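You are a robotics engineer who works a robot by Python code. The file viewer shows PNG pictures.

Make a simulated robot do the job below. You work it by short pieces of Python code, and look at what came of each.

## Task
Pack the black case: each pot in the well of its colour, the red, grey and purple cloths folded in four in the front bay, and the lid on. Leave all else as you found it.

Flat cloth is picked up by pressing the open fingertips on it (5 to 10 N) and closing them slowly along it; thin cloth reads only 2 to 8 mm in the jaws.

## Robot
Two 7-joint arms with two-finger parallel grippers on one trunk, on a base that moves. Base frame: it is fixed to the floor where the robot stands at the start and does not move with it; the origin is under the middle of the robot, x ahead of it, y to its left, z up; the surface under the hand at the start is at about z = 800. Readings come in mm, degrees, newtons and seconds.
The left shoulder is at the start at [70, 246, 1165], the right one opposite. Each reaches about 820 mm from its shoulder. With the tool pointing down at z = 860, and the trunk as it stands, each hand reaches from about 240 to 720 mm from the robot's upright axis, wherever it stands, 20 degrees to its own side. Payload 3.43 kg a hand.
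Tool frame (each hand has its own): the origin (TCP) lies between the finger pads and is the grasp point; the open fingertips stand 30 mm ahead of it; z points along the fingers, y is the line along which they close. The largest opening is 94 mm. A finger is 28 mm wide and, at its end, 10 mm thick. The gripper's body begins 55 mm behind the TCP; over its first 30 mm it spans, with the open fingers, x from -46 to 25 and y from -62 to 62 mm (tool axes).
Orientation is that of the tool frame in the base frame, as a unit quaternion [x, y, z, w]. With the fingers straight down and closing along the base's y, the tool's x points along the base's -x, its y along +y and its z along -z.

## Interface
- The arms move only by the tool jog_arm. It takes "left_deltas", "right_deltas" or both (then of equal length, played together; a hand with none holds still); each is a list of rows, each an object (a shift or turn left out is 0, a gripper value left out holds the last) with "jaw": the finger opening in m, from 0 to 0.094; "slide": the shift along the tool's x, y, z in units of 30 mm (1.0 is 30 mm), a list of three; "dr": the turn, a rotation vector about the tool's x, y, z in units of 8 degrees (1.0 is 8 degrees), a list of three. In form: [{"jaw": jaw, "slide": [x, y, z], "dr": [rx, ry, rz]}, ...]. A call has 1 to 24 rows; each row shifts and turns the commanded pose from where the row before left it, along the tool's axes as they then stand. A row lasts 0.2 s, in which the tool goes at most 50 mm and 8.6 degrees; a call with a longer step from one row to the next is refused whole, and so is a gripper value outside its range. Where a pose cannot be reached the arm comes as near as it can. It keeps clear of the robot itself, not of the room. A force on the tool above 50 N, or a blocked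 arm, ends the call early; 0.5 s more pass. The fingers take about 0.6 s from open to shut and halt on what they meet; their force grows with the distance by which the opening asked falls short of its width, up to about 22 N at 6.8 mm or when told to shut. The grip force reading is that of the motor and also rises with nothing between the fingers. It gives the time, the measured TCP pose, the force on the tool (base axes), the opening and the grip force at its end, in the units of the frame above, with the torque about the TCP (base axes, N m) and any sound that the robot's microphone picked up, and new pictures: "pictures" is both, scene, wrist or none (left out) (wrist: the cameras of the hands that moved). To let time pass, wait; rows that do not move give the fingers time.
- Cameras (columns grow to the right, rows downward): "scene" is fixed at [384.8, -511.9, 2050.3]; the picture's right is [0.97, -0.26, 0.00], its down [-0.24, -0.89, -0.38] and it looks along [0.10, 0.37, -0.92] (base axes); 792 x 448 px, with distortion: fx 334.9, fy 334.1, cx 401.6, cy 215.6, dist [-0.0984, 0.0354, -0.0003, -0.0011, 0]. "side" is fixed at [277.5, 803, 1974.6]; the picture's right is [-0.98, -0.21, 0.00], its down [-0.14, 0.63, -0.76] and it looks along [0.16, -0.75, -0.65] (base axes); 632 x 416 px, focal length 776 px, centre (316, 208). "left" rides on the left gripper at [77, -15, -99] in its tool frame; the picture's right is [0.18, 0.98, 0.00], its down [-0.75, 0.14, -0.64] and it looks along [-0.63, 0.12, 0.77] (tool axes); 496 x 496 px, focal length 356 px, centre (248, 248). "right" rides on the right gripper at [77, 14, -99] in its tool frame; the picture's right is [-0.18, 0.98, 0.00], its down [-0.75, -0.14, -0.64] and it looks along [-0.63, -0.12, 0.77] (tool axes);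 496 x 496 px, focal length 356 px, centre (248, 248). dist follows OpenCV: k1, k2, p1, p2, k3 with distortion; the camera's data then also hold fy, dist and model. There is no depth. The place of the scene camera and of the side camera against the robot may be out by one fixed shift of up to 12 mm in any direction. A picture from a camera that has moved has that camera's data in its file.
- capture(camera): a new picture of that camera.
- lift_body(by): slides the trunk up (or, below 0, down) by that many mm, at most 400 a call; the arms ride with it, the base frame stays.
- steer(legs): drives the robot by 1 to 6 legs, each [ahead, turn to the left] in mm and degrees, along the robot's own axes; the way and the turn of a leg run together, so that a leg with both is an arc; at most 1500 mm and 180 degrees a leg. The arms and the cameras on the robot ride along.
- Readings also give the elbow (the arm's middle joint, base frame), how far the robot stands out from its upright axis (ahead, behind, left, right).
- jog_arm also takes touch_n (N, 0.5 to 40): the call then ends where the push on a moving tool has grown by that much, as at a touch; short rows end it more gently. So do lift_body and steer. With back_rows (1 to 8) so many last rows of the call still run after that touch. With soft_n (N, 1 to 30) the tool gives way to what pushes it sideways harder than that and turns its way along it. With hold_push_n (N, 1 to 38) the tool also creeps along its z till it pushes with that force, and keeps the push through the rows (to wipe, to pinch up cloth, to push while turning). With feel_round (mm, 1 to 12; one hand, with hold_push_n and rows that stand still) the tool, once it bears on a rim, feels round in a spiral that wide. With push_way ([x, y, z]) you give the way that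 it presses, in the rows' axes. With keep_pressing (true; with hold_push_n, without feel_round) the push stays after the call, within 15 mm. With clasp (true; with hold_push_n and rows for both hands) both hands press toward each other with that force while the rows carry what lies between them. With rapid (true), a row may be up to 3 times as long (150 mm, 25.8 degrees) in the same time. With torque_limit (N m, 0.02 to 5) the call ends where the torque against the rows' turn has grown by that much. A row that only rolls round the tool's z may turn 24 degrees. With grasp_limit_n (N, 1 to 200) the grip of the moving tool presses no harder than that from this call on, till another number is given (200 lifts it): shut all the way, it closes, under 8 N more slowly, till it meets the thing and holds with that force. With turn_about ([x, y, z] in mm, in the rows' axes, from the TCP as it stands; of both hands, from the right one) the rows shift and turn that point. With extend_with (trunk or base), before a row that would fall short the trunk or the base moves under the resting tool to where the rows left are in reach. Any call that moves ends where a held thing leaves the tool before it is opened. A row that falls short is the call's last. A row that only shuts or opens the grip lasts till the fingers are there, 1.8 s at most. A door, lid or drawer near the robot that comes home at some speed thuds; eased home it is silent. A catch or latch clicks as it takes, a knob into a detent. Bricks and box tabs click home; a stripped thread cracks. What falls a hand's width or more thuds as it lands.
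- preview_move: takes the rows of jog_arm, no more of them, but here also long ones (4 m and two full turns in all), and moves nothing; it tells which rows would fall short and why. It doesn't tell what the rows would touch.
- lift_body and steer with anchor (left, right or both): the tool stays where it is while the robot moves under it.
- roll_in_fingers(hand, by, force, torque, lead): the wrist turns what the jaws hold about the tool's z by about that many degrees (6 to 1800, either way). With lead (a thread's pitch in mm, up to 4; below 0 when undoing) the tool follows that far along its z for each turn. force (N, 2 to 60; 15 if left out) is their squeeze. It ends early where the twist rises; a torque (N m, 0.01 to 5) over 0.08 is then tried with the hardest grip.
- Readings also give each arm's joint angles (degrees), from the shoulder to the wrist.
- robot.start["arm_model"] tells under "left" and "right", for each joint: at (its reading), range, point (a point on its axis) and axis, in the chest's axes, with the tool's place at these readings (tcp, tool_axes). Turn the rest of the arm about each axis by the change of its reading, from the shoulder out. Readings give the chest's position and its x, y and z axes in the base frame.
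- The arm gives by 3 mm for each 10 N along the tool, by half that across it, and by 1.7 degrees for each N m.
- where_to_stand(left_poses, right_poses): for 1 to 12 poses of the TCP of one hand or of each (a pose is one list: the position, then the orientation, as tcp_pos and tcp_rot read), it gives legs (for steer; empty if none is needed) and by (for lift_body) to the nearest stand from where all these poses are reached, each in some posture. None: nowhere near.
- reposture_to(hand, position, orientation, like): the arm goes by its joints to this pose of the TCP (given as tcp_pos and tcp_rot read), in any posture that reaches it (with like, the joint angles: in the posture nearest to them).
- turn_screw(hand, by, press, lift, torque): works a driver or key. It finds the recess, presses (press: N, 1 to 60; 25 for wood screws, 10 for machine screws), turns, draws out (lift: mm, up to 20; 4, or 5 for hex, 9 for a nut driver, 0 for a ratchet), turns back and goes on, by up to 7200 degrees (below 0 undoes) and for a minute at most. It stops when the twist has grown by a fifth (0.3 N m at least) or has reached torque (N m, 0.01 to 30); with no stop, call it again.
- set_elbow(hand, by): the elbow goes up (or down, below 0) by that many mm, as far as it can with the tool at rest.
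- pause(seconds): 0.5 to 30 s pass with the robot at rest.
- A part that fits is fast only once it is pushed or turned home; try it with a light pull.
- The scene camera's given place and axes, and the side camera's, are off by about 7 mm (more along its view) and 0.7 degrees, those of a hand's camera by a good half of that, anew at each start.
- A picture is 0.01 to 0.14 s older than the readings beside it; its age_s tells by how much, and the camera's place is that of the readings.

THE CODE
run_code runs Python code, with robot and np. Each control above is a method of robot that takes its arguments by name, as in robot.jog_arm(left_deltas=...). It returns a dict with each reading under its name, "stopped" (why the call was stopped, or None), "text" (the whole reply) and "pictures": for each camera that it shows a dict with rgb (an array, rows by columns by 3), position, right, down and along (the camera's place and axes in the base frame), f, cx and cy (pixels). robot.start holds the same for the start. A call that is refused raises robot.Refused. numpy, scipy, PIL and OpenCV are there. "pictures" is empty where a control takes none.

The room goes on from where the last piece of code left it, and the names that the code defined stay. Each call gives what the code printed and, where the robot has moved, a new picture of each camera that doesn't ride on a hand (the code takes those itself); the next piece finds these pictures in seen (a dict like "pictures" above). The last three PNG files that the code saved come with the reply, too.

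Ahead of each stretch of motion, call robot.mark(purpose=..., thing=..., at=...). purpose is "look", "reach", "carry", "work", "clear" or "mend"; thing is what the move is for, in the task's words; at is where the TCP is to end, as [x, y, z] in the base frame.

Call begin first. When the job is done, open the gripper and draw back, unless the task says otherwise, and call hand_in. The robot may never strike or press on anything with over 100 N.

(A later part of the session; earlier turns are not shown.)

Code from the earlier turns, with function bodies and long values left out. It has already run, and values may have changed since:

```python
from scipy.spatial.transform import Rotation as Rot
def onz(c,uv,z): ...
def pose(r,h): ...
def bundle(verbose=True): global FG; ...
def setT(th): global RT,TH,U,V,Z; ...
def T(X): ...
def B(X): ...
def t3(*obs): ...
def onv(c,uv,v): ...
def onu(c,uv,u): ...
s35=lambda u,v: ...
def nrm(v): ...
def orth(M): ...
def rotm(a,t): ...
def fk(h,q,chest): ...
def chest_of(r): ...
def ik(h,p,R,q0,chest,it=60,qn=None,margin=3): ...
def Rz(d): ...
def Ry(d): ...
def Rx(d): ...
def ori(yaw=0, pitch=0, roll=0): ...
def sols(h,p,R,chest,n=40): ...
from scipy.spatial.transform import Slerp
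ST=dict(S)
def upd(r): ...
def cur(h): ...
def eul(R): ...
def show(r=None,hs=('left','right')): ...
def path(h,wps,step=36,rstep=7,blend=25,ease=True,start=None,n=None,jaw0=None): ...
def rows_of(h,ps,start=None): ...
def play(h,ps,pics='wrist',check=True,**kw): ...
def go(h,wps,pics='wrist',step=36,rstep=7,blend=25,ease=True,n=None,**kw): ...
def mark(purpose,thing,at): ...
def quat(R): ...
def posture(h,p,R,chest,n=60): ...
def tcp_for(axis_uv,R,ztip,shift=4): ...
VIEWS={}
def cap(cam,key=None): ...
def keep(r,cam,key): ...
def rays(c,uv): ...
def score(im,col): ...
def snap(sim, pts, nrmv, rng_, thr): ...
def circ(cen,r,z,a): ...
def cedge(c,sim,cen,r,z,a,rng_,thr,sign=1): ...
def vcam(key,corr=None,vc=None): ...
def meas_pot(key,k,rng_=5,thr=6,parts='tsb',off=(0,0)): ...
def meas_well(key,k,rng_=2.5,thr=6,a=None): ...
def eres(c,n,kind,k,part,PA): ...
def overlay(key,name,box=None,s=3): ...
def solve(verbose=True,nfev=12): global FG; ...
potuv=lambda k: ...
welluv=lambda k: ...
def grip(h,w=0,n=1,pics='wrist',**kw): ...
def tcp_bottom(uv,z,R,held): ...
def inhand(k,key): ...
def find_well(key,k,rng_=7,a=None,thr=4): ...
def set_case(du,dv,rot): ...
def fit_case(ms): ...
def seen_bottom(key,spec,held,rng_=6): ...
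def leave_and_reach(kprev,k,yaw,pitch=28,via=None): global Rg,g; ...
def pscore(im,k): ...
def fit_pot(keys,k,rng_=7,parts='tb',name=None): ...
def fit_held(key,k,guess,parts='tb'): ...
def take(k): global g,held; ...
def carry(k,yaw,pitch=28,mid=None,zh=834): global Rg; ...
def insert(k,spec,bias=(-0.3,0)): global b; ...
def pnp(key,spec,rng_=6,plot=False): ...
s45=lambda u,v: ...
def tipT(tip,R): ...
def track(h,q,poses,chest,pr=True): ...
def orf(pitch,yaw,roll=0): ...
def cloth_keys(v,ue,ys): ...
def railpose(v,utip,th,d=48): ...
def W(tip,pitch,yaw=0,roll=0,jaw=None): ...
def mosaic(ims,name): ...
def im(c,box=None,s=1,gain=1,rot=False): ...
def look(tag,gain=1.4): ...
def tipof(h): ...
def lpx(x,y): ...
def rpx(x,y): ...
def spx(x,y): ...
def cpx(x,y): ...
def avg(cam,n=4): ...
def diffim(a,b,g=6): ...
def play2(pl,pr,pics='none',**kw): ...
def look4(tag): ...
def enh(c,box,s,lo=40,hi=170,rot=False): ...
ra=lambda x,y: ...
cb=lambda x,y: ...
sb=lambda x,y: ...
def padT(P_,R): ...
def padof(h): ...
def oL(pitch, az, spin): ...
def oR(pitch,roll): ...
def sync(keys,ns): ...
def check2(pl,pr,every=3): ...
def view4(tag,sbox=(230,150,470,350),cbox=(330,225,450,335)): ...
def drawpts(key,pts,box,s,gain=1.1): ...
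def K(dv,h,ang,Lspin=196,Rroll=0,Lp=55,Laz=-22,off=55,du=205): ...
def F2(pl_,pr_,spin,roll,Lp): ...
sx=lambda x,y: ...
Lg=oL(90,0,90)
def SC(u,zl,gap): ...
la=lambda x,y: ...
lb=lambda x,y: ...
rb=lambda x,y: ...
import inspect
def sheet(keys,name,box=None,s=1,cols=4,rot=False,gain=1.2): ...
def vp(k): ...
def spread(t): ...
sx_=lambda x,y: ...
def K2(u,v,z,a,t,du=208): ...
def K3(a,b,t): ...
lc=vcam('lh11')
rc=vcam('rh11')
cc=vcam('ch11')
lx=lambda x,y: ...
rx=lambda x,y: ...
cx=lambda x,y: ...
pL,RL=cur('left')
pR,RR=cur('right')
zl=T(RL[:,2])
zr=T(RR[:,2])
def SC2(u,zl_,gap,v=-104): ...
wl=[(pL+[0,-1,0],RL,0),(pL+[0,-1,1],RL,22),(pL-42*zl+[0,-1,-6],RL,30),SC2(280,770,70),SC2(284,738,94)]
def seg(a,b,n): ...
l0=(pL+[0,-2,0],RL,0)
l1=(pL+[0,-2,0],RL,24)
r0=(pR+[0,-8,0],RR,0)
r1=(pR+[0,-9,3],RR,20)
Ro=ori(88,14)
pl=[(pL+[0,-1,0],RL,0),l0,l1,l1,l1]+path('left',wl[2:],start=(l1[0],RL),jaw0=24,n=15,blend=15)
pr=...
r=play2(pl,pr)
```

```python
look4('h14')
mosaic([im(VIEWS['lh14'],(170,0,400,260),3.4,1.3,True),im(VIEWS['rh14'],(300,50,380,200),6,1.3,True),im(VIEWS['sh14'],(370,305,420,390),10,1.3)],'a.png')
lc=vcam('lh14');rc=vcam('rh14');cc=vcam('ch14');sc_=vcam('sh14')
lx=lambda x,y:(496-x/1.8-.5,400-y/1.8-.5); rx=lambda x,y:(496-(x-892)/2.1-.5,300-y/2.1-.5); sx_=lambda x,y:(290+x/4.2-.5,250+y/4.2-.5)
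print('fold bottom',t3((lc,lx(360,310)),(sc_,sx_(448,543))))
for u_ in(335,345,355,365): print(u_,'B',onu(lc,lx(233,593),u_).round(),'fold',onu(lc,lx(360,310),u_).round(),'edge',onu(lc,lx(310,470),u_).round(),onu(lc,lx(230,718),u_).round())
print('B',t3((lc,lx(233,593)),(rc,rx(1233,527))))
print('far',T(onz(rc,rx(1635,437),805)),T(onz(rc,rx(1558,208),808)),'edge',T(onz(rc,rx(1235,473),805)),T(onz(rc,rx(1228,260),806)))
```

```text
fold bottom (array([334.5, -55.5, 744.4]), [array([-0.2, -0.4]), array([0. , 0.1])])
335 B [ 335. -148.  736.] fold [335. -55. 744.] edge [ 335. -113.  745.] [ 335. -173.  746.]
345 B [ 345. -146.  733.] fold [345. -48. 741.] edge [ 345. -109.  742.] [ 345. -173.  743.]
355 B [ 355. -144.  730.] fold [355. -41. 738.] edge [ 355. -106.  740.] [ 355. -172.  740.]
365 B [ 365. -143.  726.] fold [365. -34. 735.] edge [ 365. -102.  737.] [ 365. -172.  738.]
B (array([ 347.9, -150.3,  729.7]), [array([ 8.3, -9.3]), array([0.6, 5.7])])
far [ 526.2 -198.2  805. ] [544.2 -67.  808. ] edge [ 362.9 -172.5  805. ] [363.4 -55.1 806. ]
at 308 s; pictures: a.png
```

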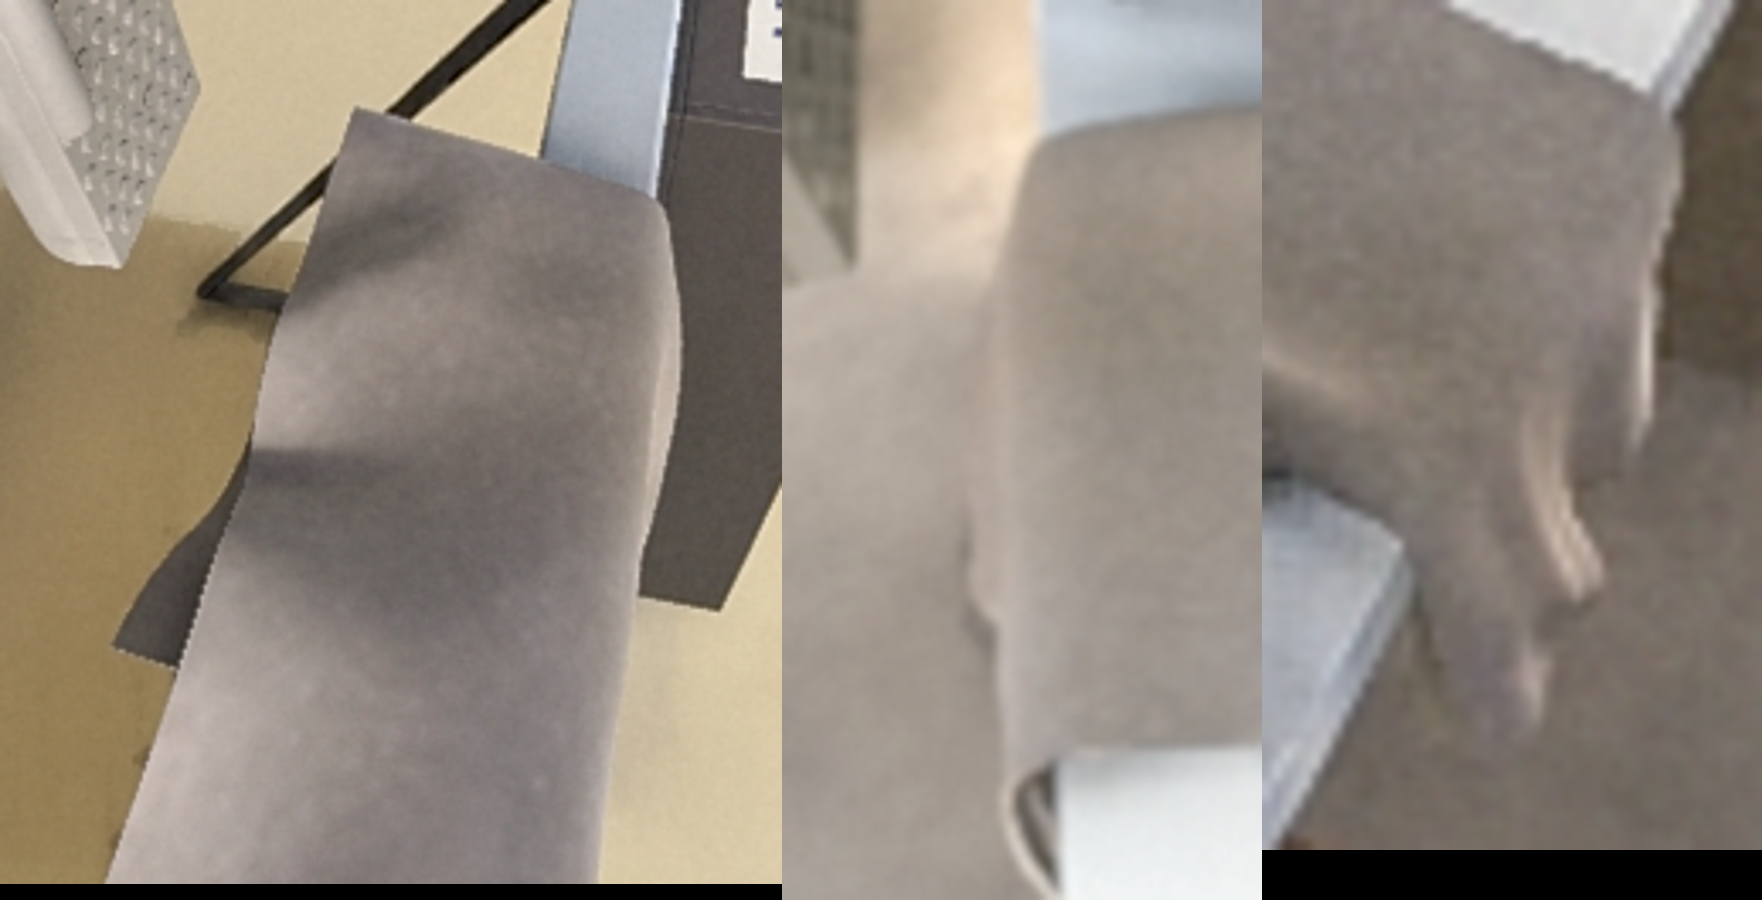

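```python
S2=lambda u,z,g:SC2(u,z,g,-106)
ps=path('left',[S2(312,727,94),S2(402,727,94)],step=26,blend=10)
ps+=[S2(403,735,94),S2(402,744,94),S2(394,747,91),S2(385,750,88),S2(376,754,84),S2(368,759,79),S2(361,764,74),S2(355,770,68),S2(353,779,59),S2(352,788,50),S2(352,796,42),S2(352,802,36),S2(352,802,36)]
out,w=track('left',np.array(ST['left_joint angles']),[(p,R) for p,R,j in ps],chest_of(ST),False);print(w,len(ps),out[5][0])
mark('reach','grey cloth',ps[-1][0])
r=play('left',ps,'none');show(r,['left'])
look4('h15')
mosaic([im(VIEWS['lh15'],(100,0,430,350),2.4,1.3,True),im(VIEWS['rh15'],(270,30,496,230),3.8,1.2,True)],'a.png')
mosaic([im(VIEWS['sh15'],(330,270,470,390),6,1.1),im(VIEWS['ch15'],(335,245,415,305),10,1.1)],'b.png')
```

```text
0.04661298602926213 20 [ 53.9 -13.8  62.4  73.3 -66.2 107.2 -10.4]
t 312.5 stopped: None {}
left tcp [ 321.8 -106.3  820.5] z [1.0, -0.0, 0.0] y [0.0, 0.0, -1.0] gap 36.0 gf 0.0 F [2.9 5.5 1.7] q [57.6, -10.9, 63.6, 88.9, -72.0, 120.7, -24.0] elb [151.7 209.3 935. ] chest z 1095.4
at 313 s; pictures: scene, side, a.png, b.png
```

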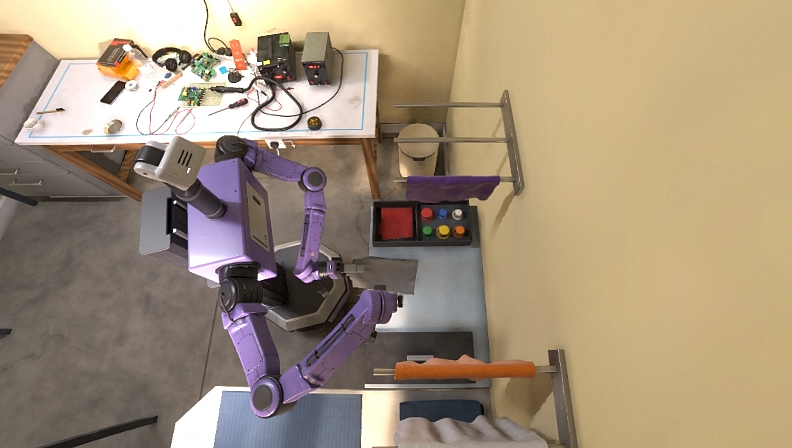

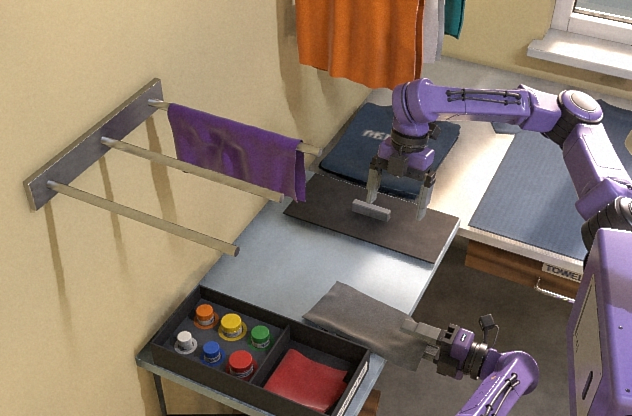

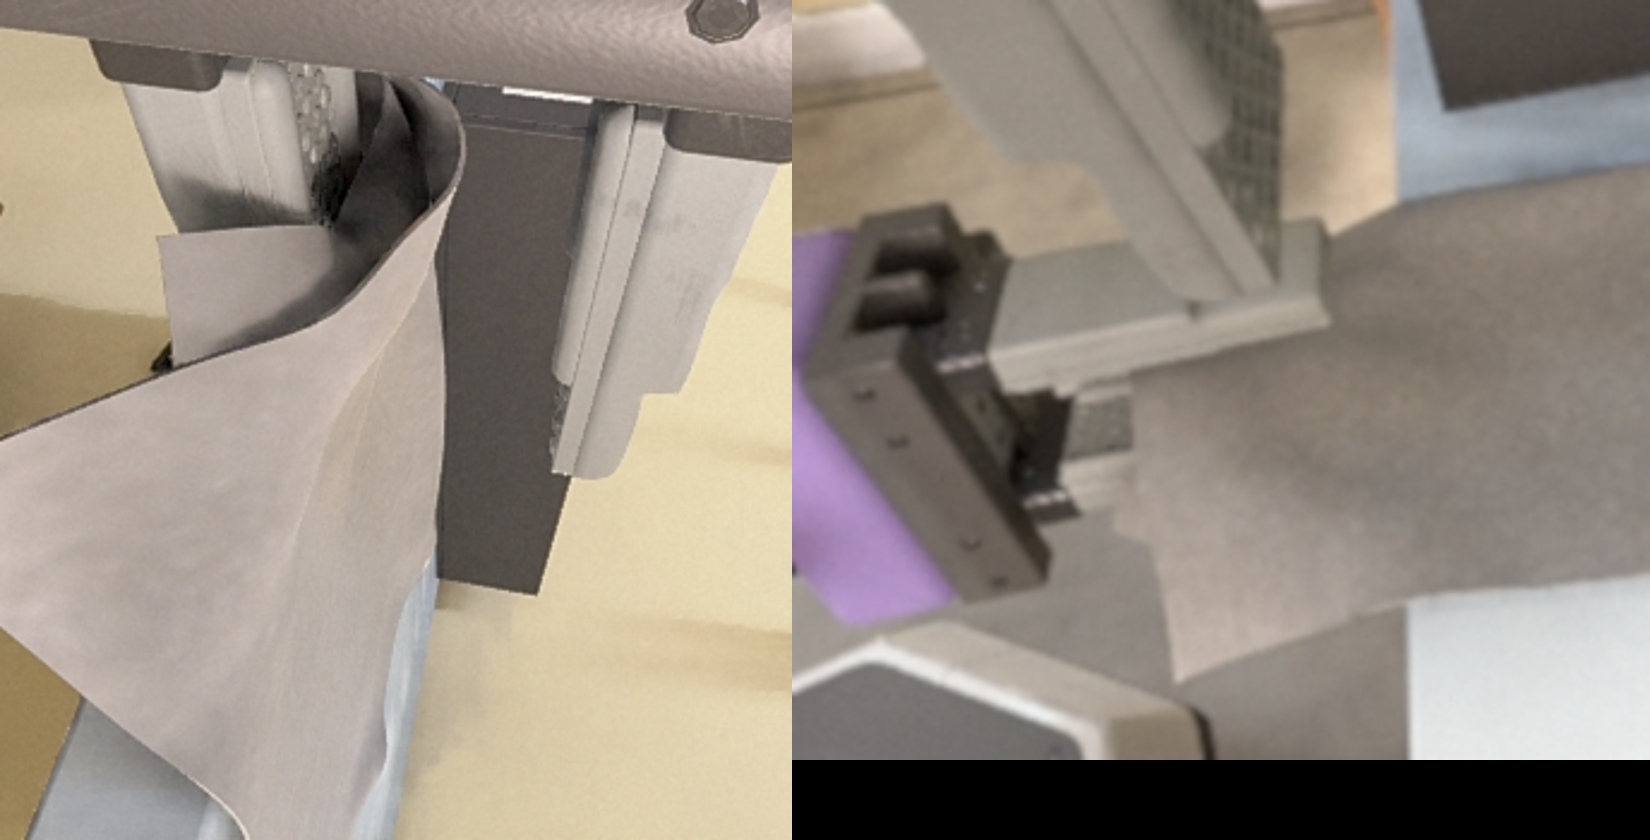

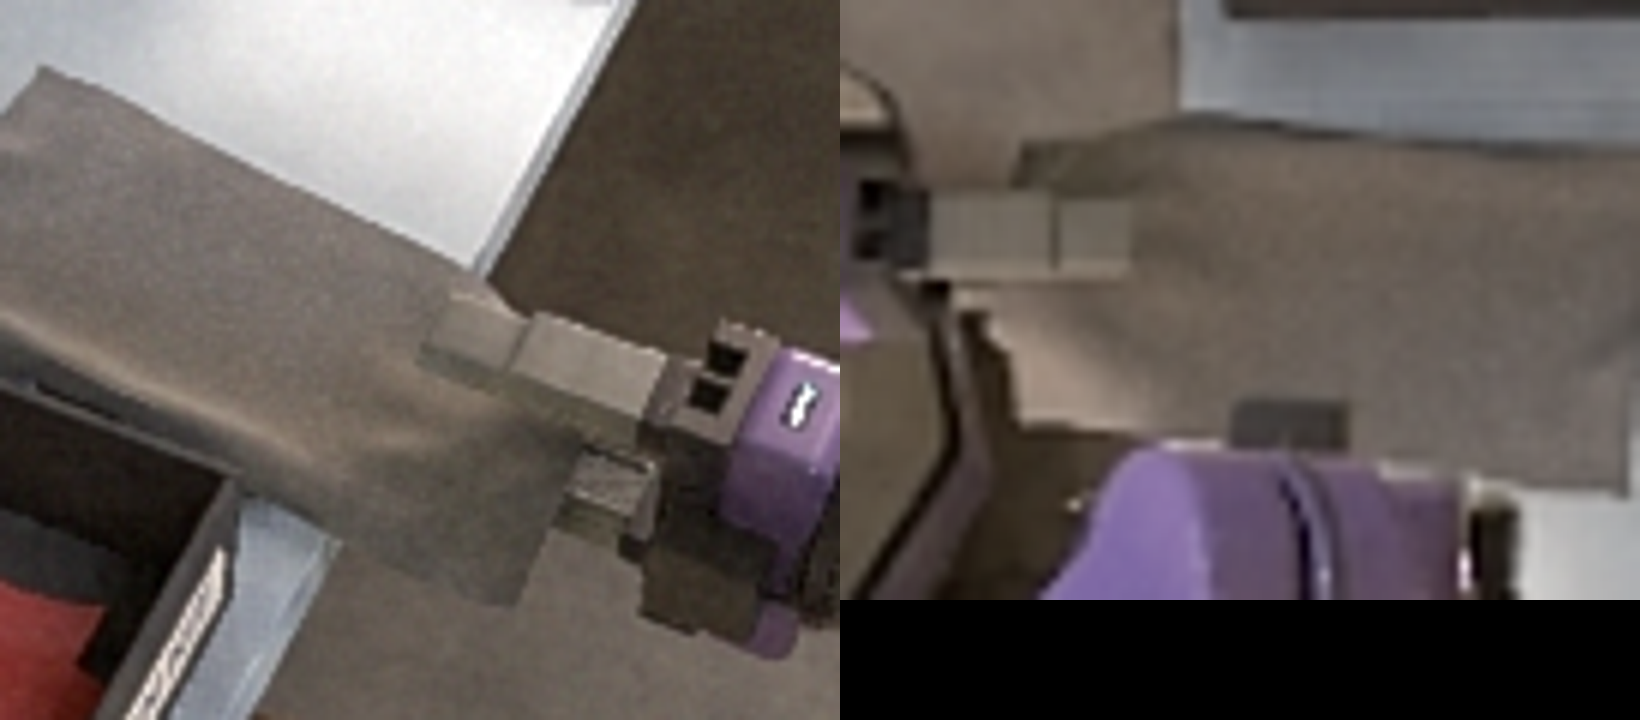

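```python
ps=[S2(352.5,801,26),S2(353,799,16)]
r=play('left',ps,'none')
r=grip('left',0,1,'none');show(r,['left'])
look4('h16')
mosaic([im(VIEWS['lh16'],(100,0,430,350),2.4,1.3,True),im(VIEWS['rh16'],(270,30,496,230),3.8,1.2,True)],'a.png')
```

```text
t 314.3 stopped: None {}
left tcp [ 322.8 -106.4  806.5] z [1.0, 0.01, -0.0] y [-0.0, 0.0, -1.0] gap 10.6 gf 21.2 F [2.8 6.4 2.3] q [56.3, -11.8, 62.4, 86.0, -72.0, 120.2, -22.1] elb [147.9 204.2 930. ] chest z 1095.4
at 314 s; pictures: scene, side, a.png
```

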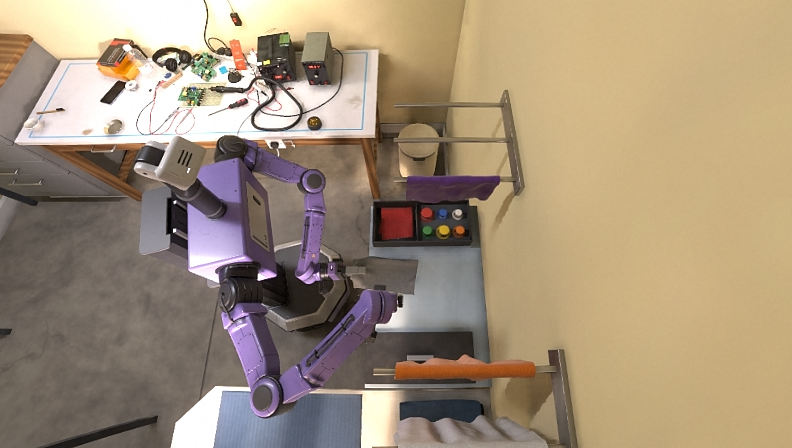

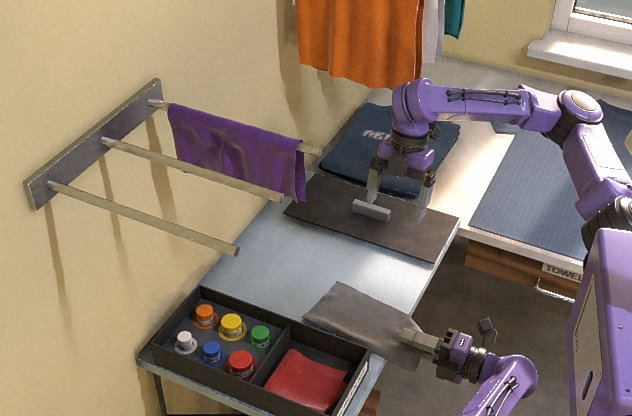

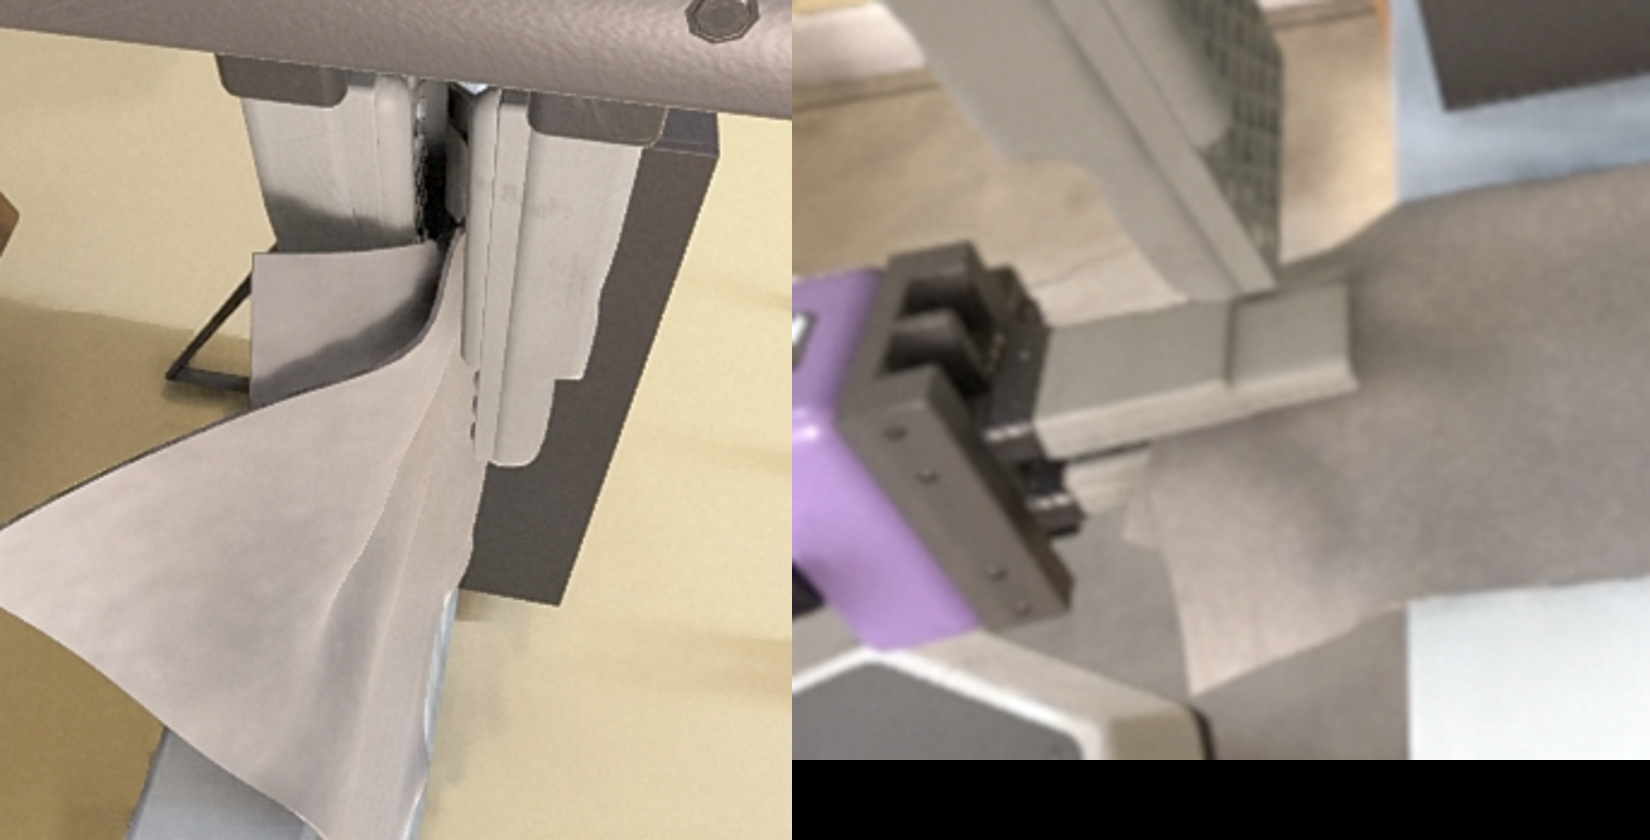

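```python
wps=[W((355,-106,840),84,90),W((357,-106,895),62,90),W((350,-104,950),40,90),W((340,-92,1000),18,90),W((332,-25,1012),10,90),W((332,60,1003),8,90),W((360,82,998),10,90)]
ps=path('left',wps,step=24,rstep=6)
out,w=track('left',np.array(ST['left_joint angles']),[(p,R) for p,R,j in ps],chest_of(ST),False);print(w,len(ps))
mark('carry','grey cloth',wps[-1][0])
r=play('left',ps,'none');show(r,['left'])
look4('h17')
mosaic([im(VIEWS['lh17'],(0,0,496,400),1.6,1.2,True),im(VIEWS['rh17'],(200,100,450,330),3.0,1.2,True)],'a.png')
mosaic([im(VIEWS['sh17'],(230,220,470,416),3.4,1.1),im(VIEWS['ch17'],(320,170,450,270),6.5,1.1)],'b.png')
```

```text
0.030567731466636813 22
t 319.2 stopped: None {}
left tcp [ 356.1   82.8 1027.3] z [0.17, 0.0, -0.99] y [-0.99, 0.01, -0.17] gap 6.7 gf 13.1 F [-0.2  0.7 -0.2] q [85.5, 15.8, 114.0, 97.9, 25.2, 140.1, -81.3] elb [ 173.6  353.3 1084. ] chest z 1094.4
at 320 s; pictures: scene, side, a.png, b.png
```

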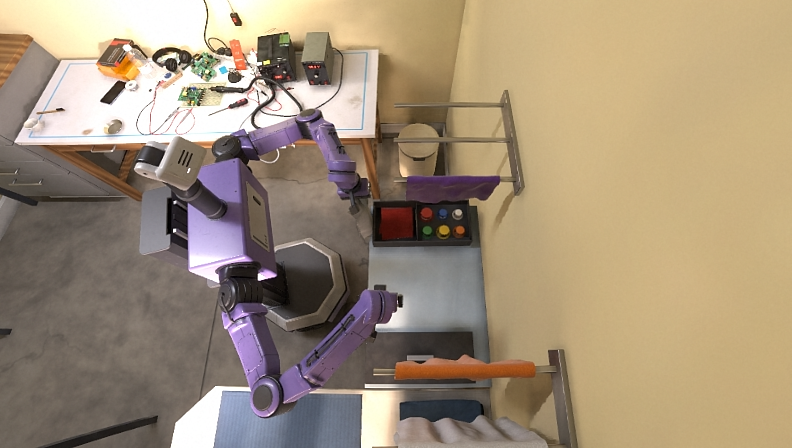

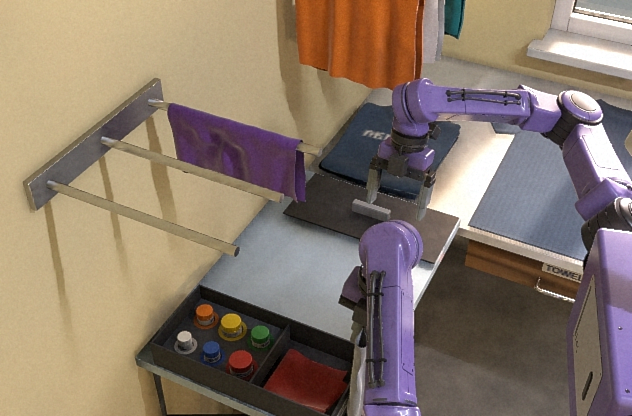

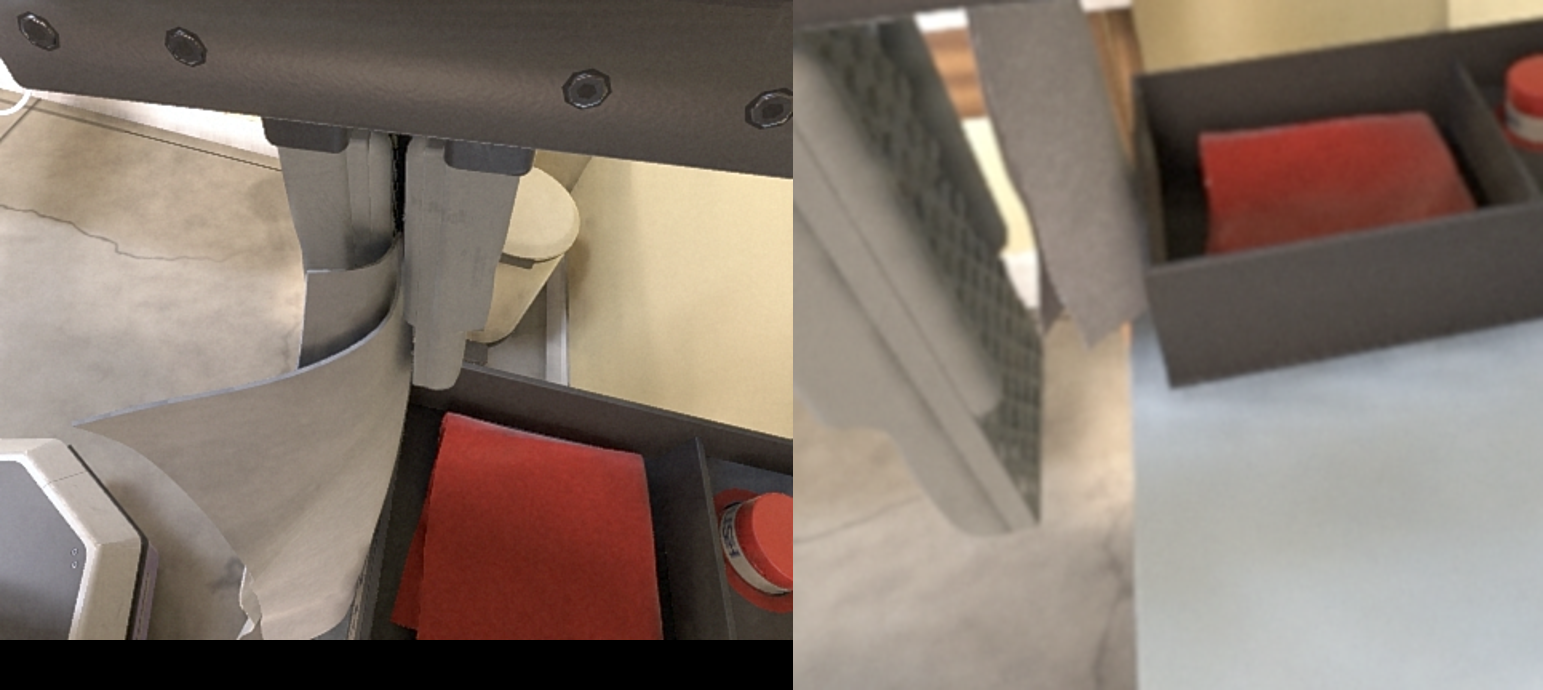

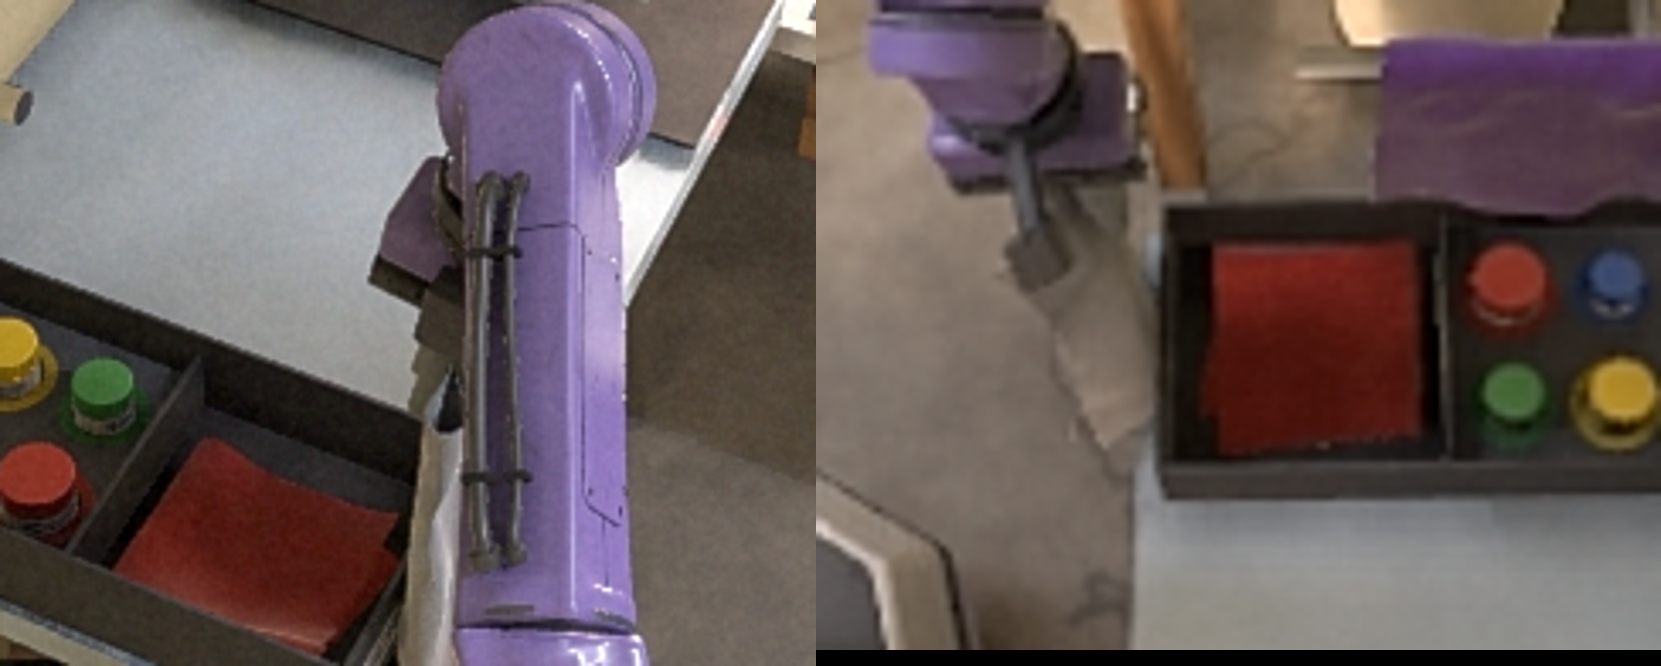

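```python
wps=[W((425,82,983),14,90),W((480,82,957),20,90),W((520,82,934),23,90)]
mark('work','grey cloth',wps[-1][0])
r=go('left',wps,'none',step=18,rstep=6);show(r,['left'])
look('h18')
```

```text
t 322.4 stopped: None {}
left tcp [508.2  82.1 962.1] z [0.39, -0.0, -0.92] y [-0.92, -0.0, -0.39] gap 6.7 gf 13.0 F [-0.2  1.1  0.7] q [76.3, 2.9, 117.1, 69.8, 14.2, 112.6, -84.5] elb [ 189.5  291.3 1040. ] chest z 1095.7
at 323 s; pictures: scene, side, a.png, b.png
```

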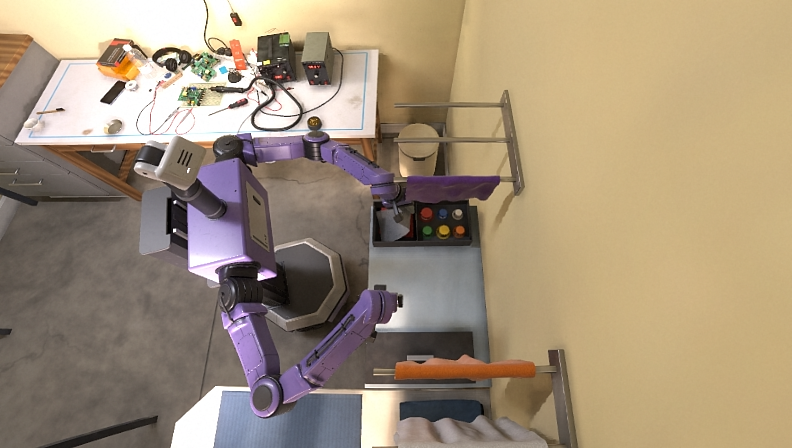

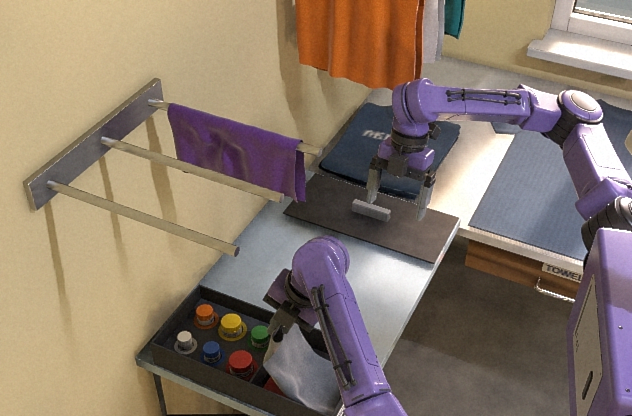

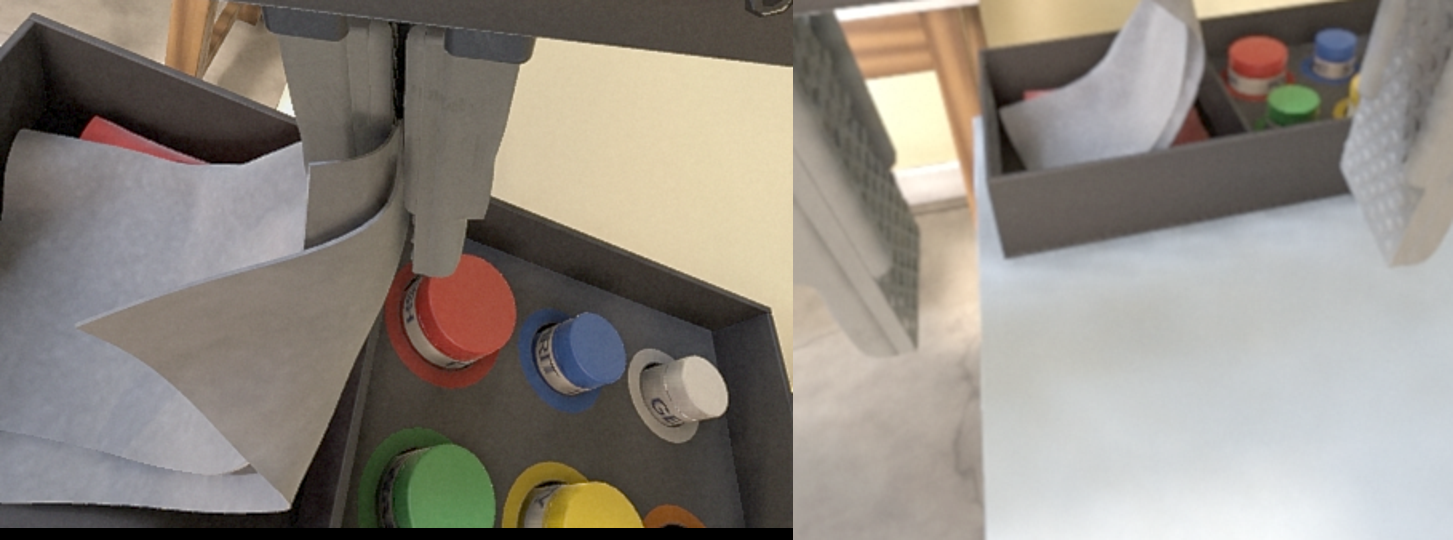

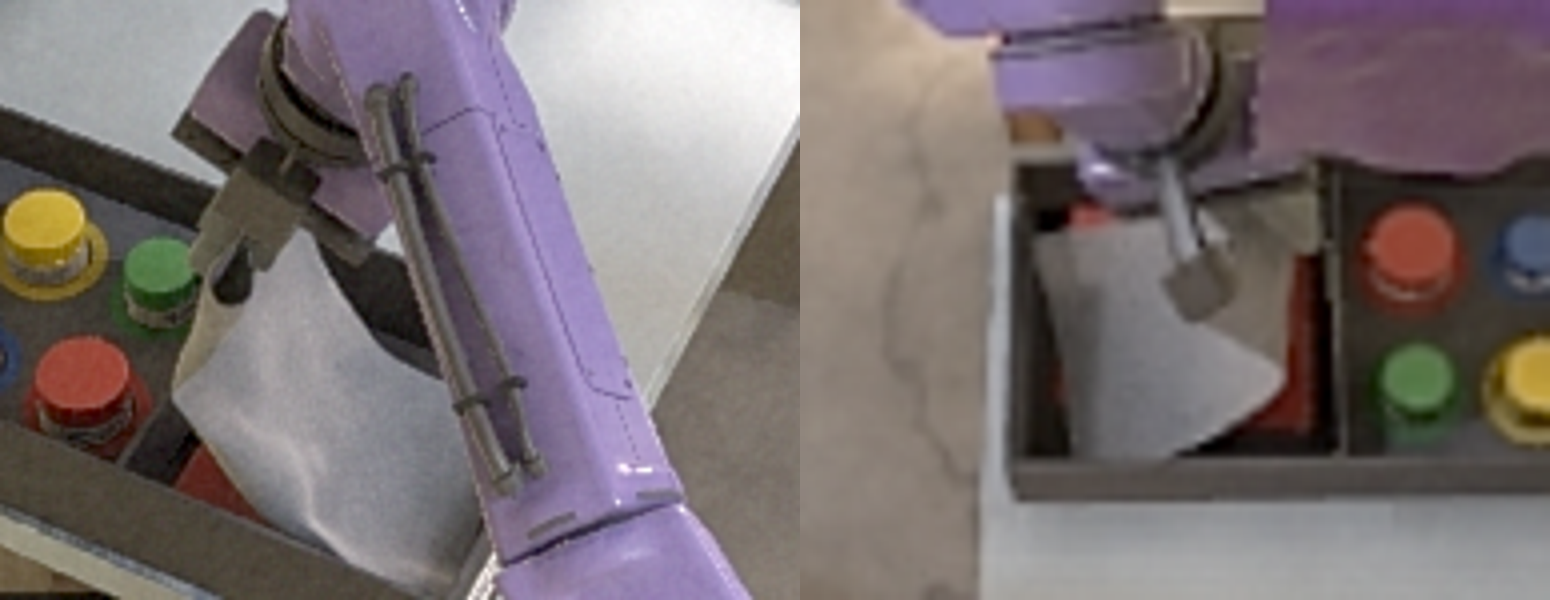

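```python
look('h19')
lc=vcam('lh19');rc=vcam('rh19');cc=vcam('ch19');sc_=vcam('sh19')
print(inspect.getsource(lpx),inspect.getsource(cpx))
print('tail fold corner',t3((lc,lpx(20,130)),(rc,rpx(1001,109)),(cc,cpx(1032,238))))
for x,y in[(1060,375),(1075,455),(1170,455),(1285,385)]: print('scene',T(onz(cc,cpx(x,y),822)).round())
for x,y in[(0,505),(100,505),(0,432),(100,447),(90,140),(200,165)]: print('left',(x,y),T(onz(lc,lpx(x,y),818)).round(),T(onz(lc,lpx(x,y),830)).round())
print('A',t3((lc,lpx(77,325)),(cc,cpx(1190,322))))
print('free edge bulge',t3((lc,lpx(292,505)),(cc,cpx(1285,385))))
mosaic([im(VIEWS['lh19'],(240,0,496,330),3,1.4,True),im(VIEWS['ch19'],(368,195,425,250),15,1.3)],'a.png')
```

```text
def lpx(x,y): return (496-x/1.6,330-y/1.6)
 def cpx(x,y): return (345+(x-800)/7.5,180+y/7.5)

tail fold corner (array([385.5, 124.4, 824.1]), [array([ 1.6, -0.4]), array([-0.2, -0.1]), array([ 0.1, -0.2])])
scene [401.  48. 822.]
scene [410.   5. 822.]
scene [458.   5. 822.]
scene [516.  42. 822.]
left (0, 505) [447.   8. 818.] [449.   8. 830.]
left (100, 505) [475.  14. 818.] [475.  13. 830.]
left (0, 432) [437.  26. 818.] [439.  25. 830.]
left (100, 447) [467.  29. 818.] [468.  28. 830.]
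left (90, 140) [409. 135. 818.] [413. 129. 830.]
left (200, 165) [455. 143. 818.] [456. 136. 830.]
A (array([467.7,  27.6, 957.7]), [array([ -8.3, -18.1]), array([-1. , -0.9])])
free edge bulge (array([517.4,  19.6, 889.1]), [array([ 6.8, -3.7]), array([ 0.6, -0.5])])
at 323 s; pictures: b.png, a.png
```

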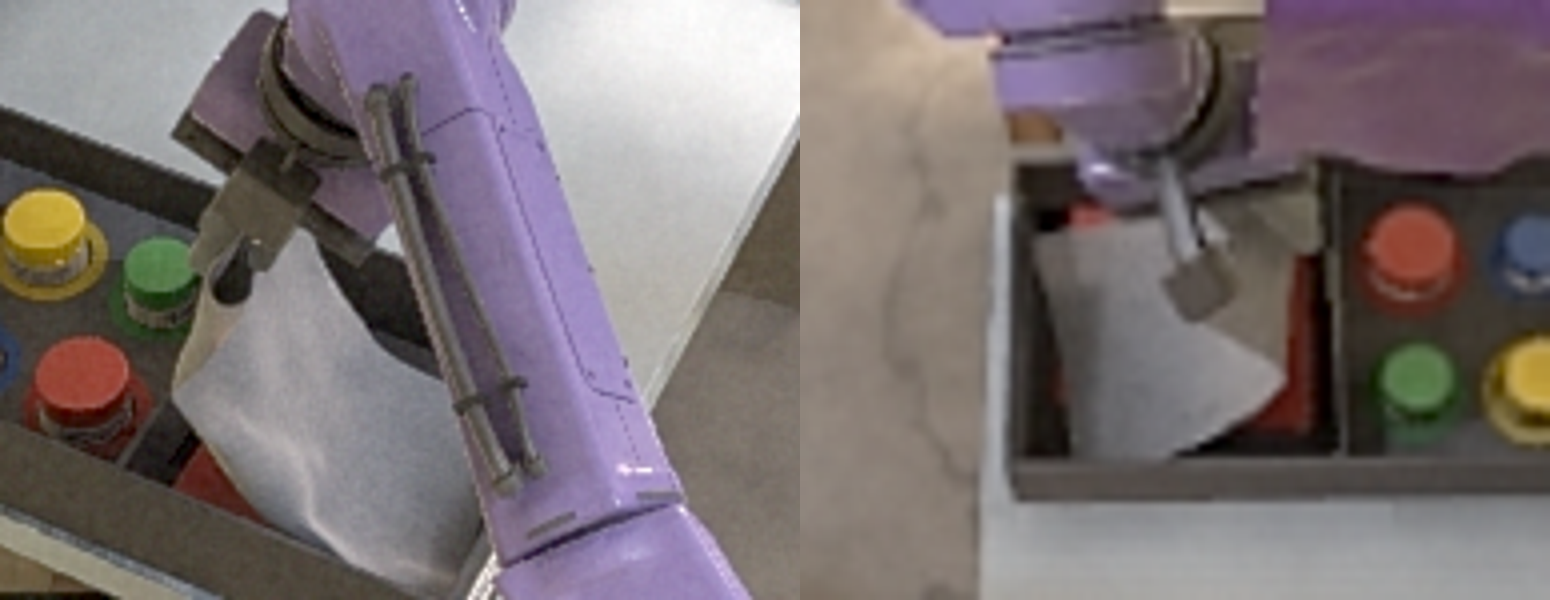

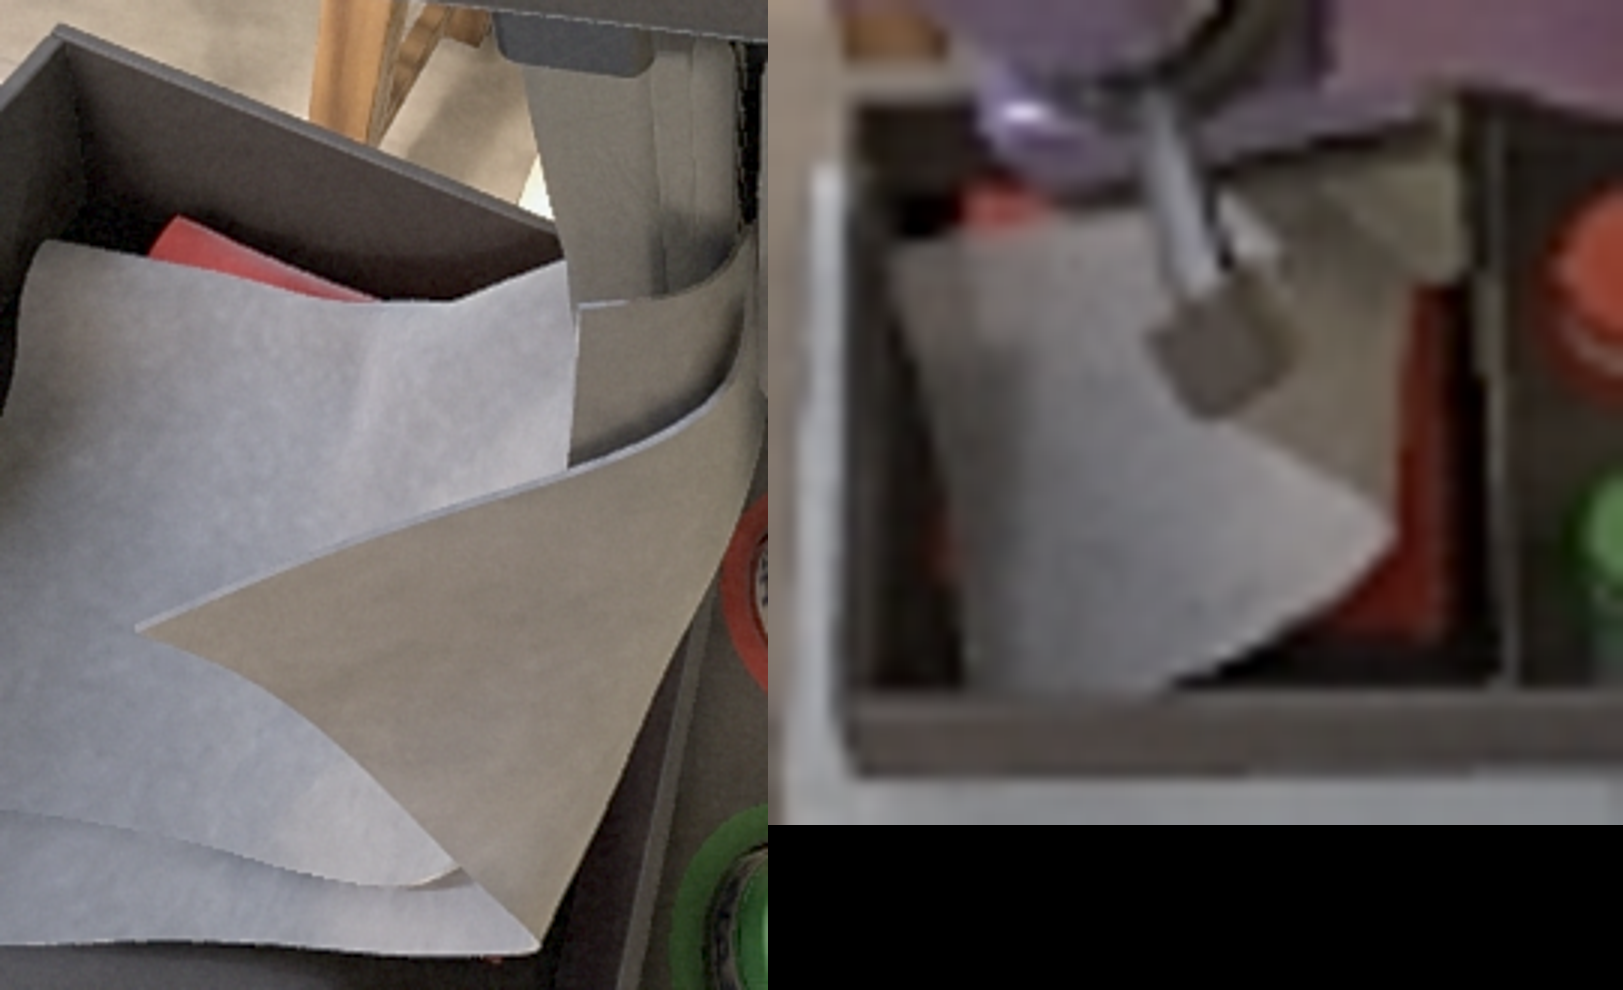

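```python
wps=[W((548,78,914),25,84),W((568,73,896),26,80)]
mark('work','grey cloth',wps[-1][0])
r=go('left',wps,'none',step=13,rstep=5);show(r,['left'])
look('h20')
```

```text
t 324.8 stopped: None {}
left tcp [554.6  73.2 923.4] z [0.44, -0.0, -0.9] y [-0.88, 0.17, -0.44] gap 6.7 gf 12.8 F [-0.   1.7  0.4] q [75.1, -4.2, 116.6, 54.7, 15.7, 97.8, -92.6] elb [ 193.6  255.2 1035. ] chest z 1095.7
at 325 s; pictures: scene, side, a.png, b.png
```

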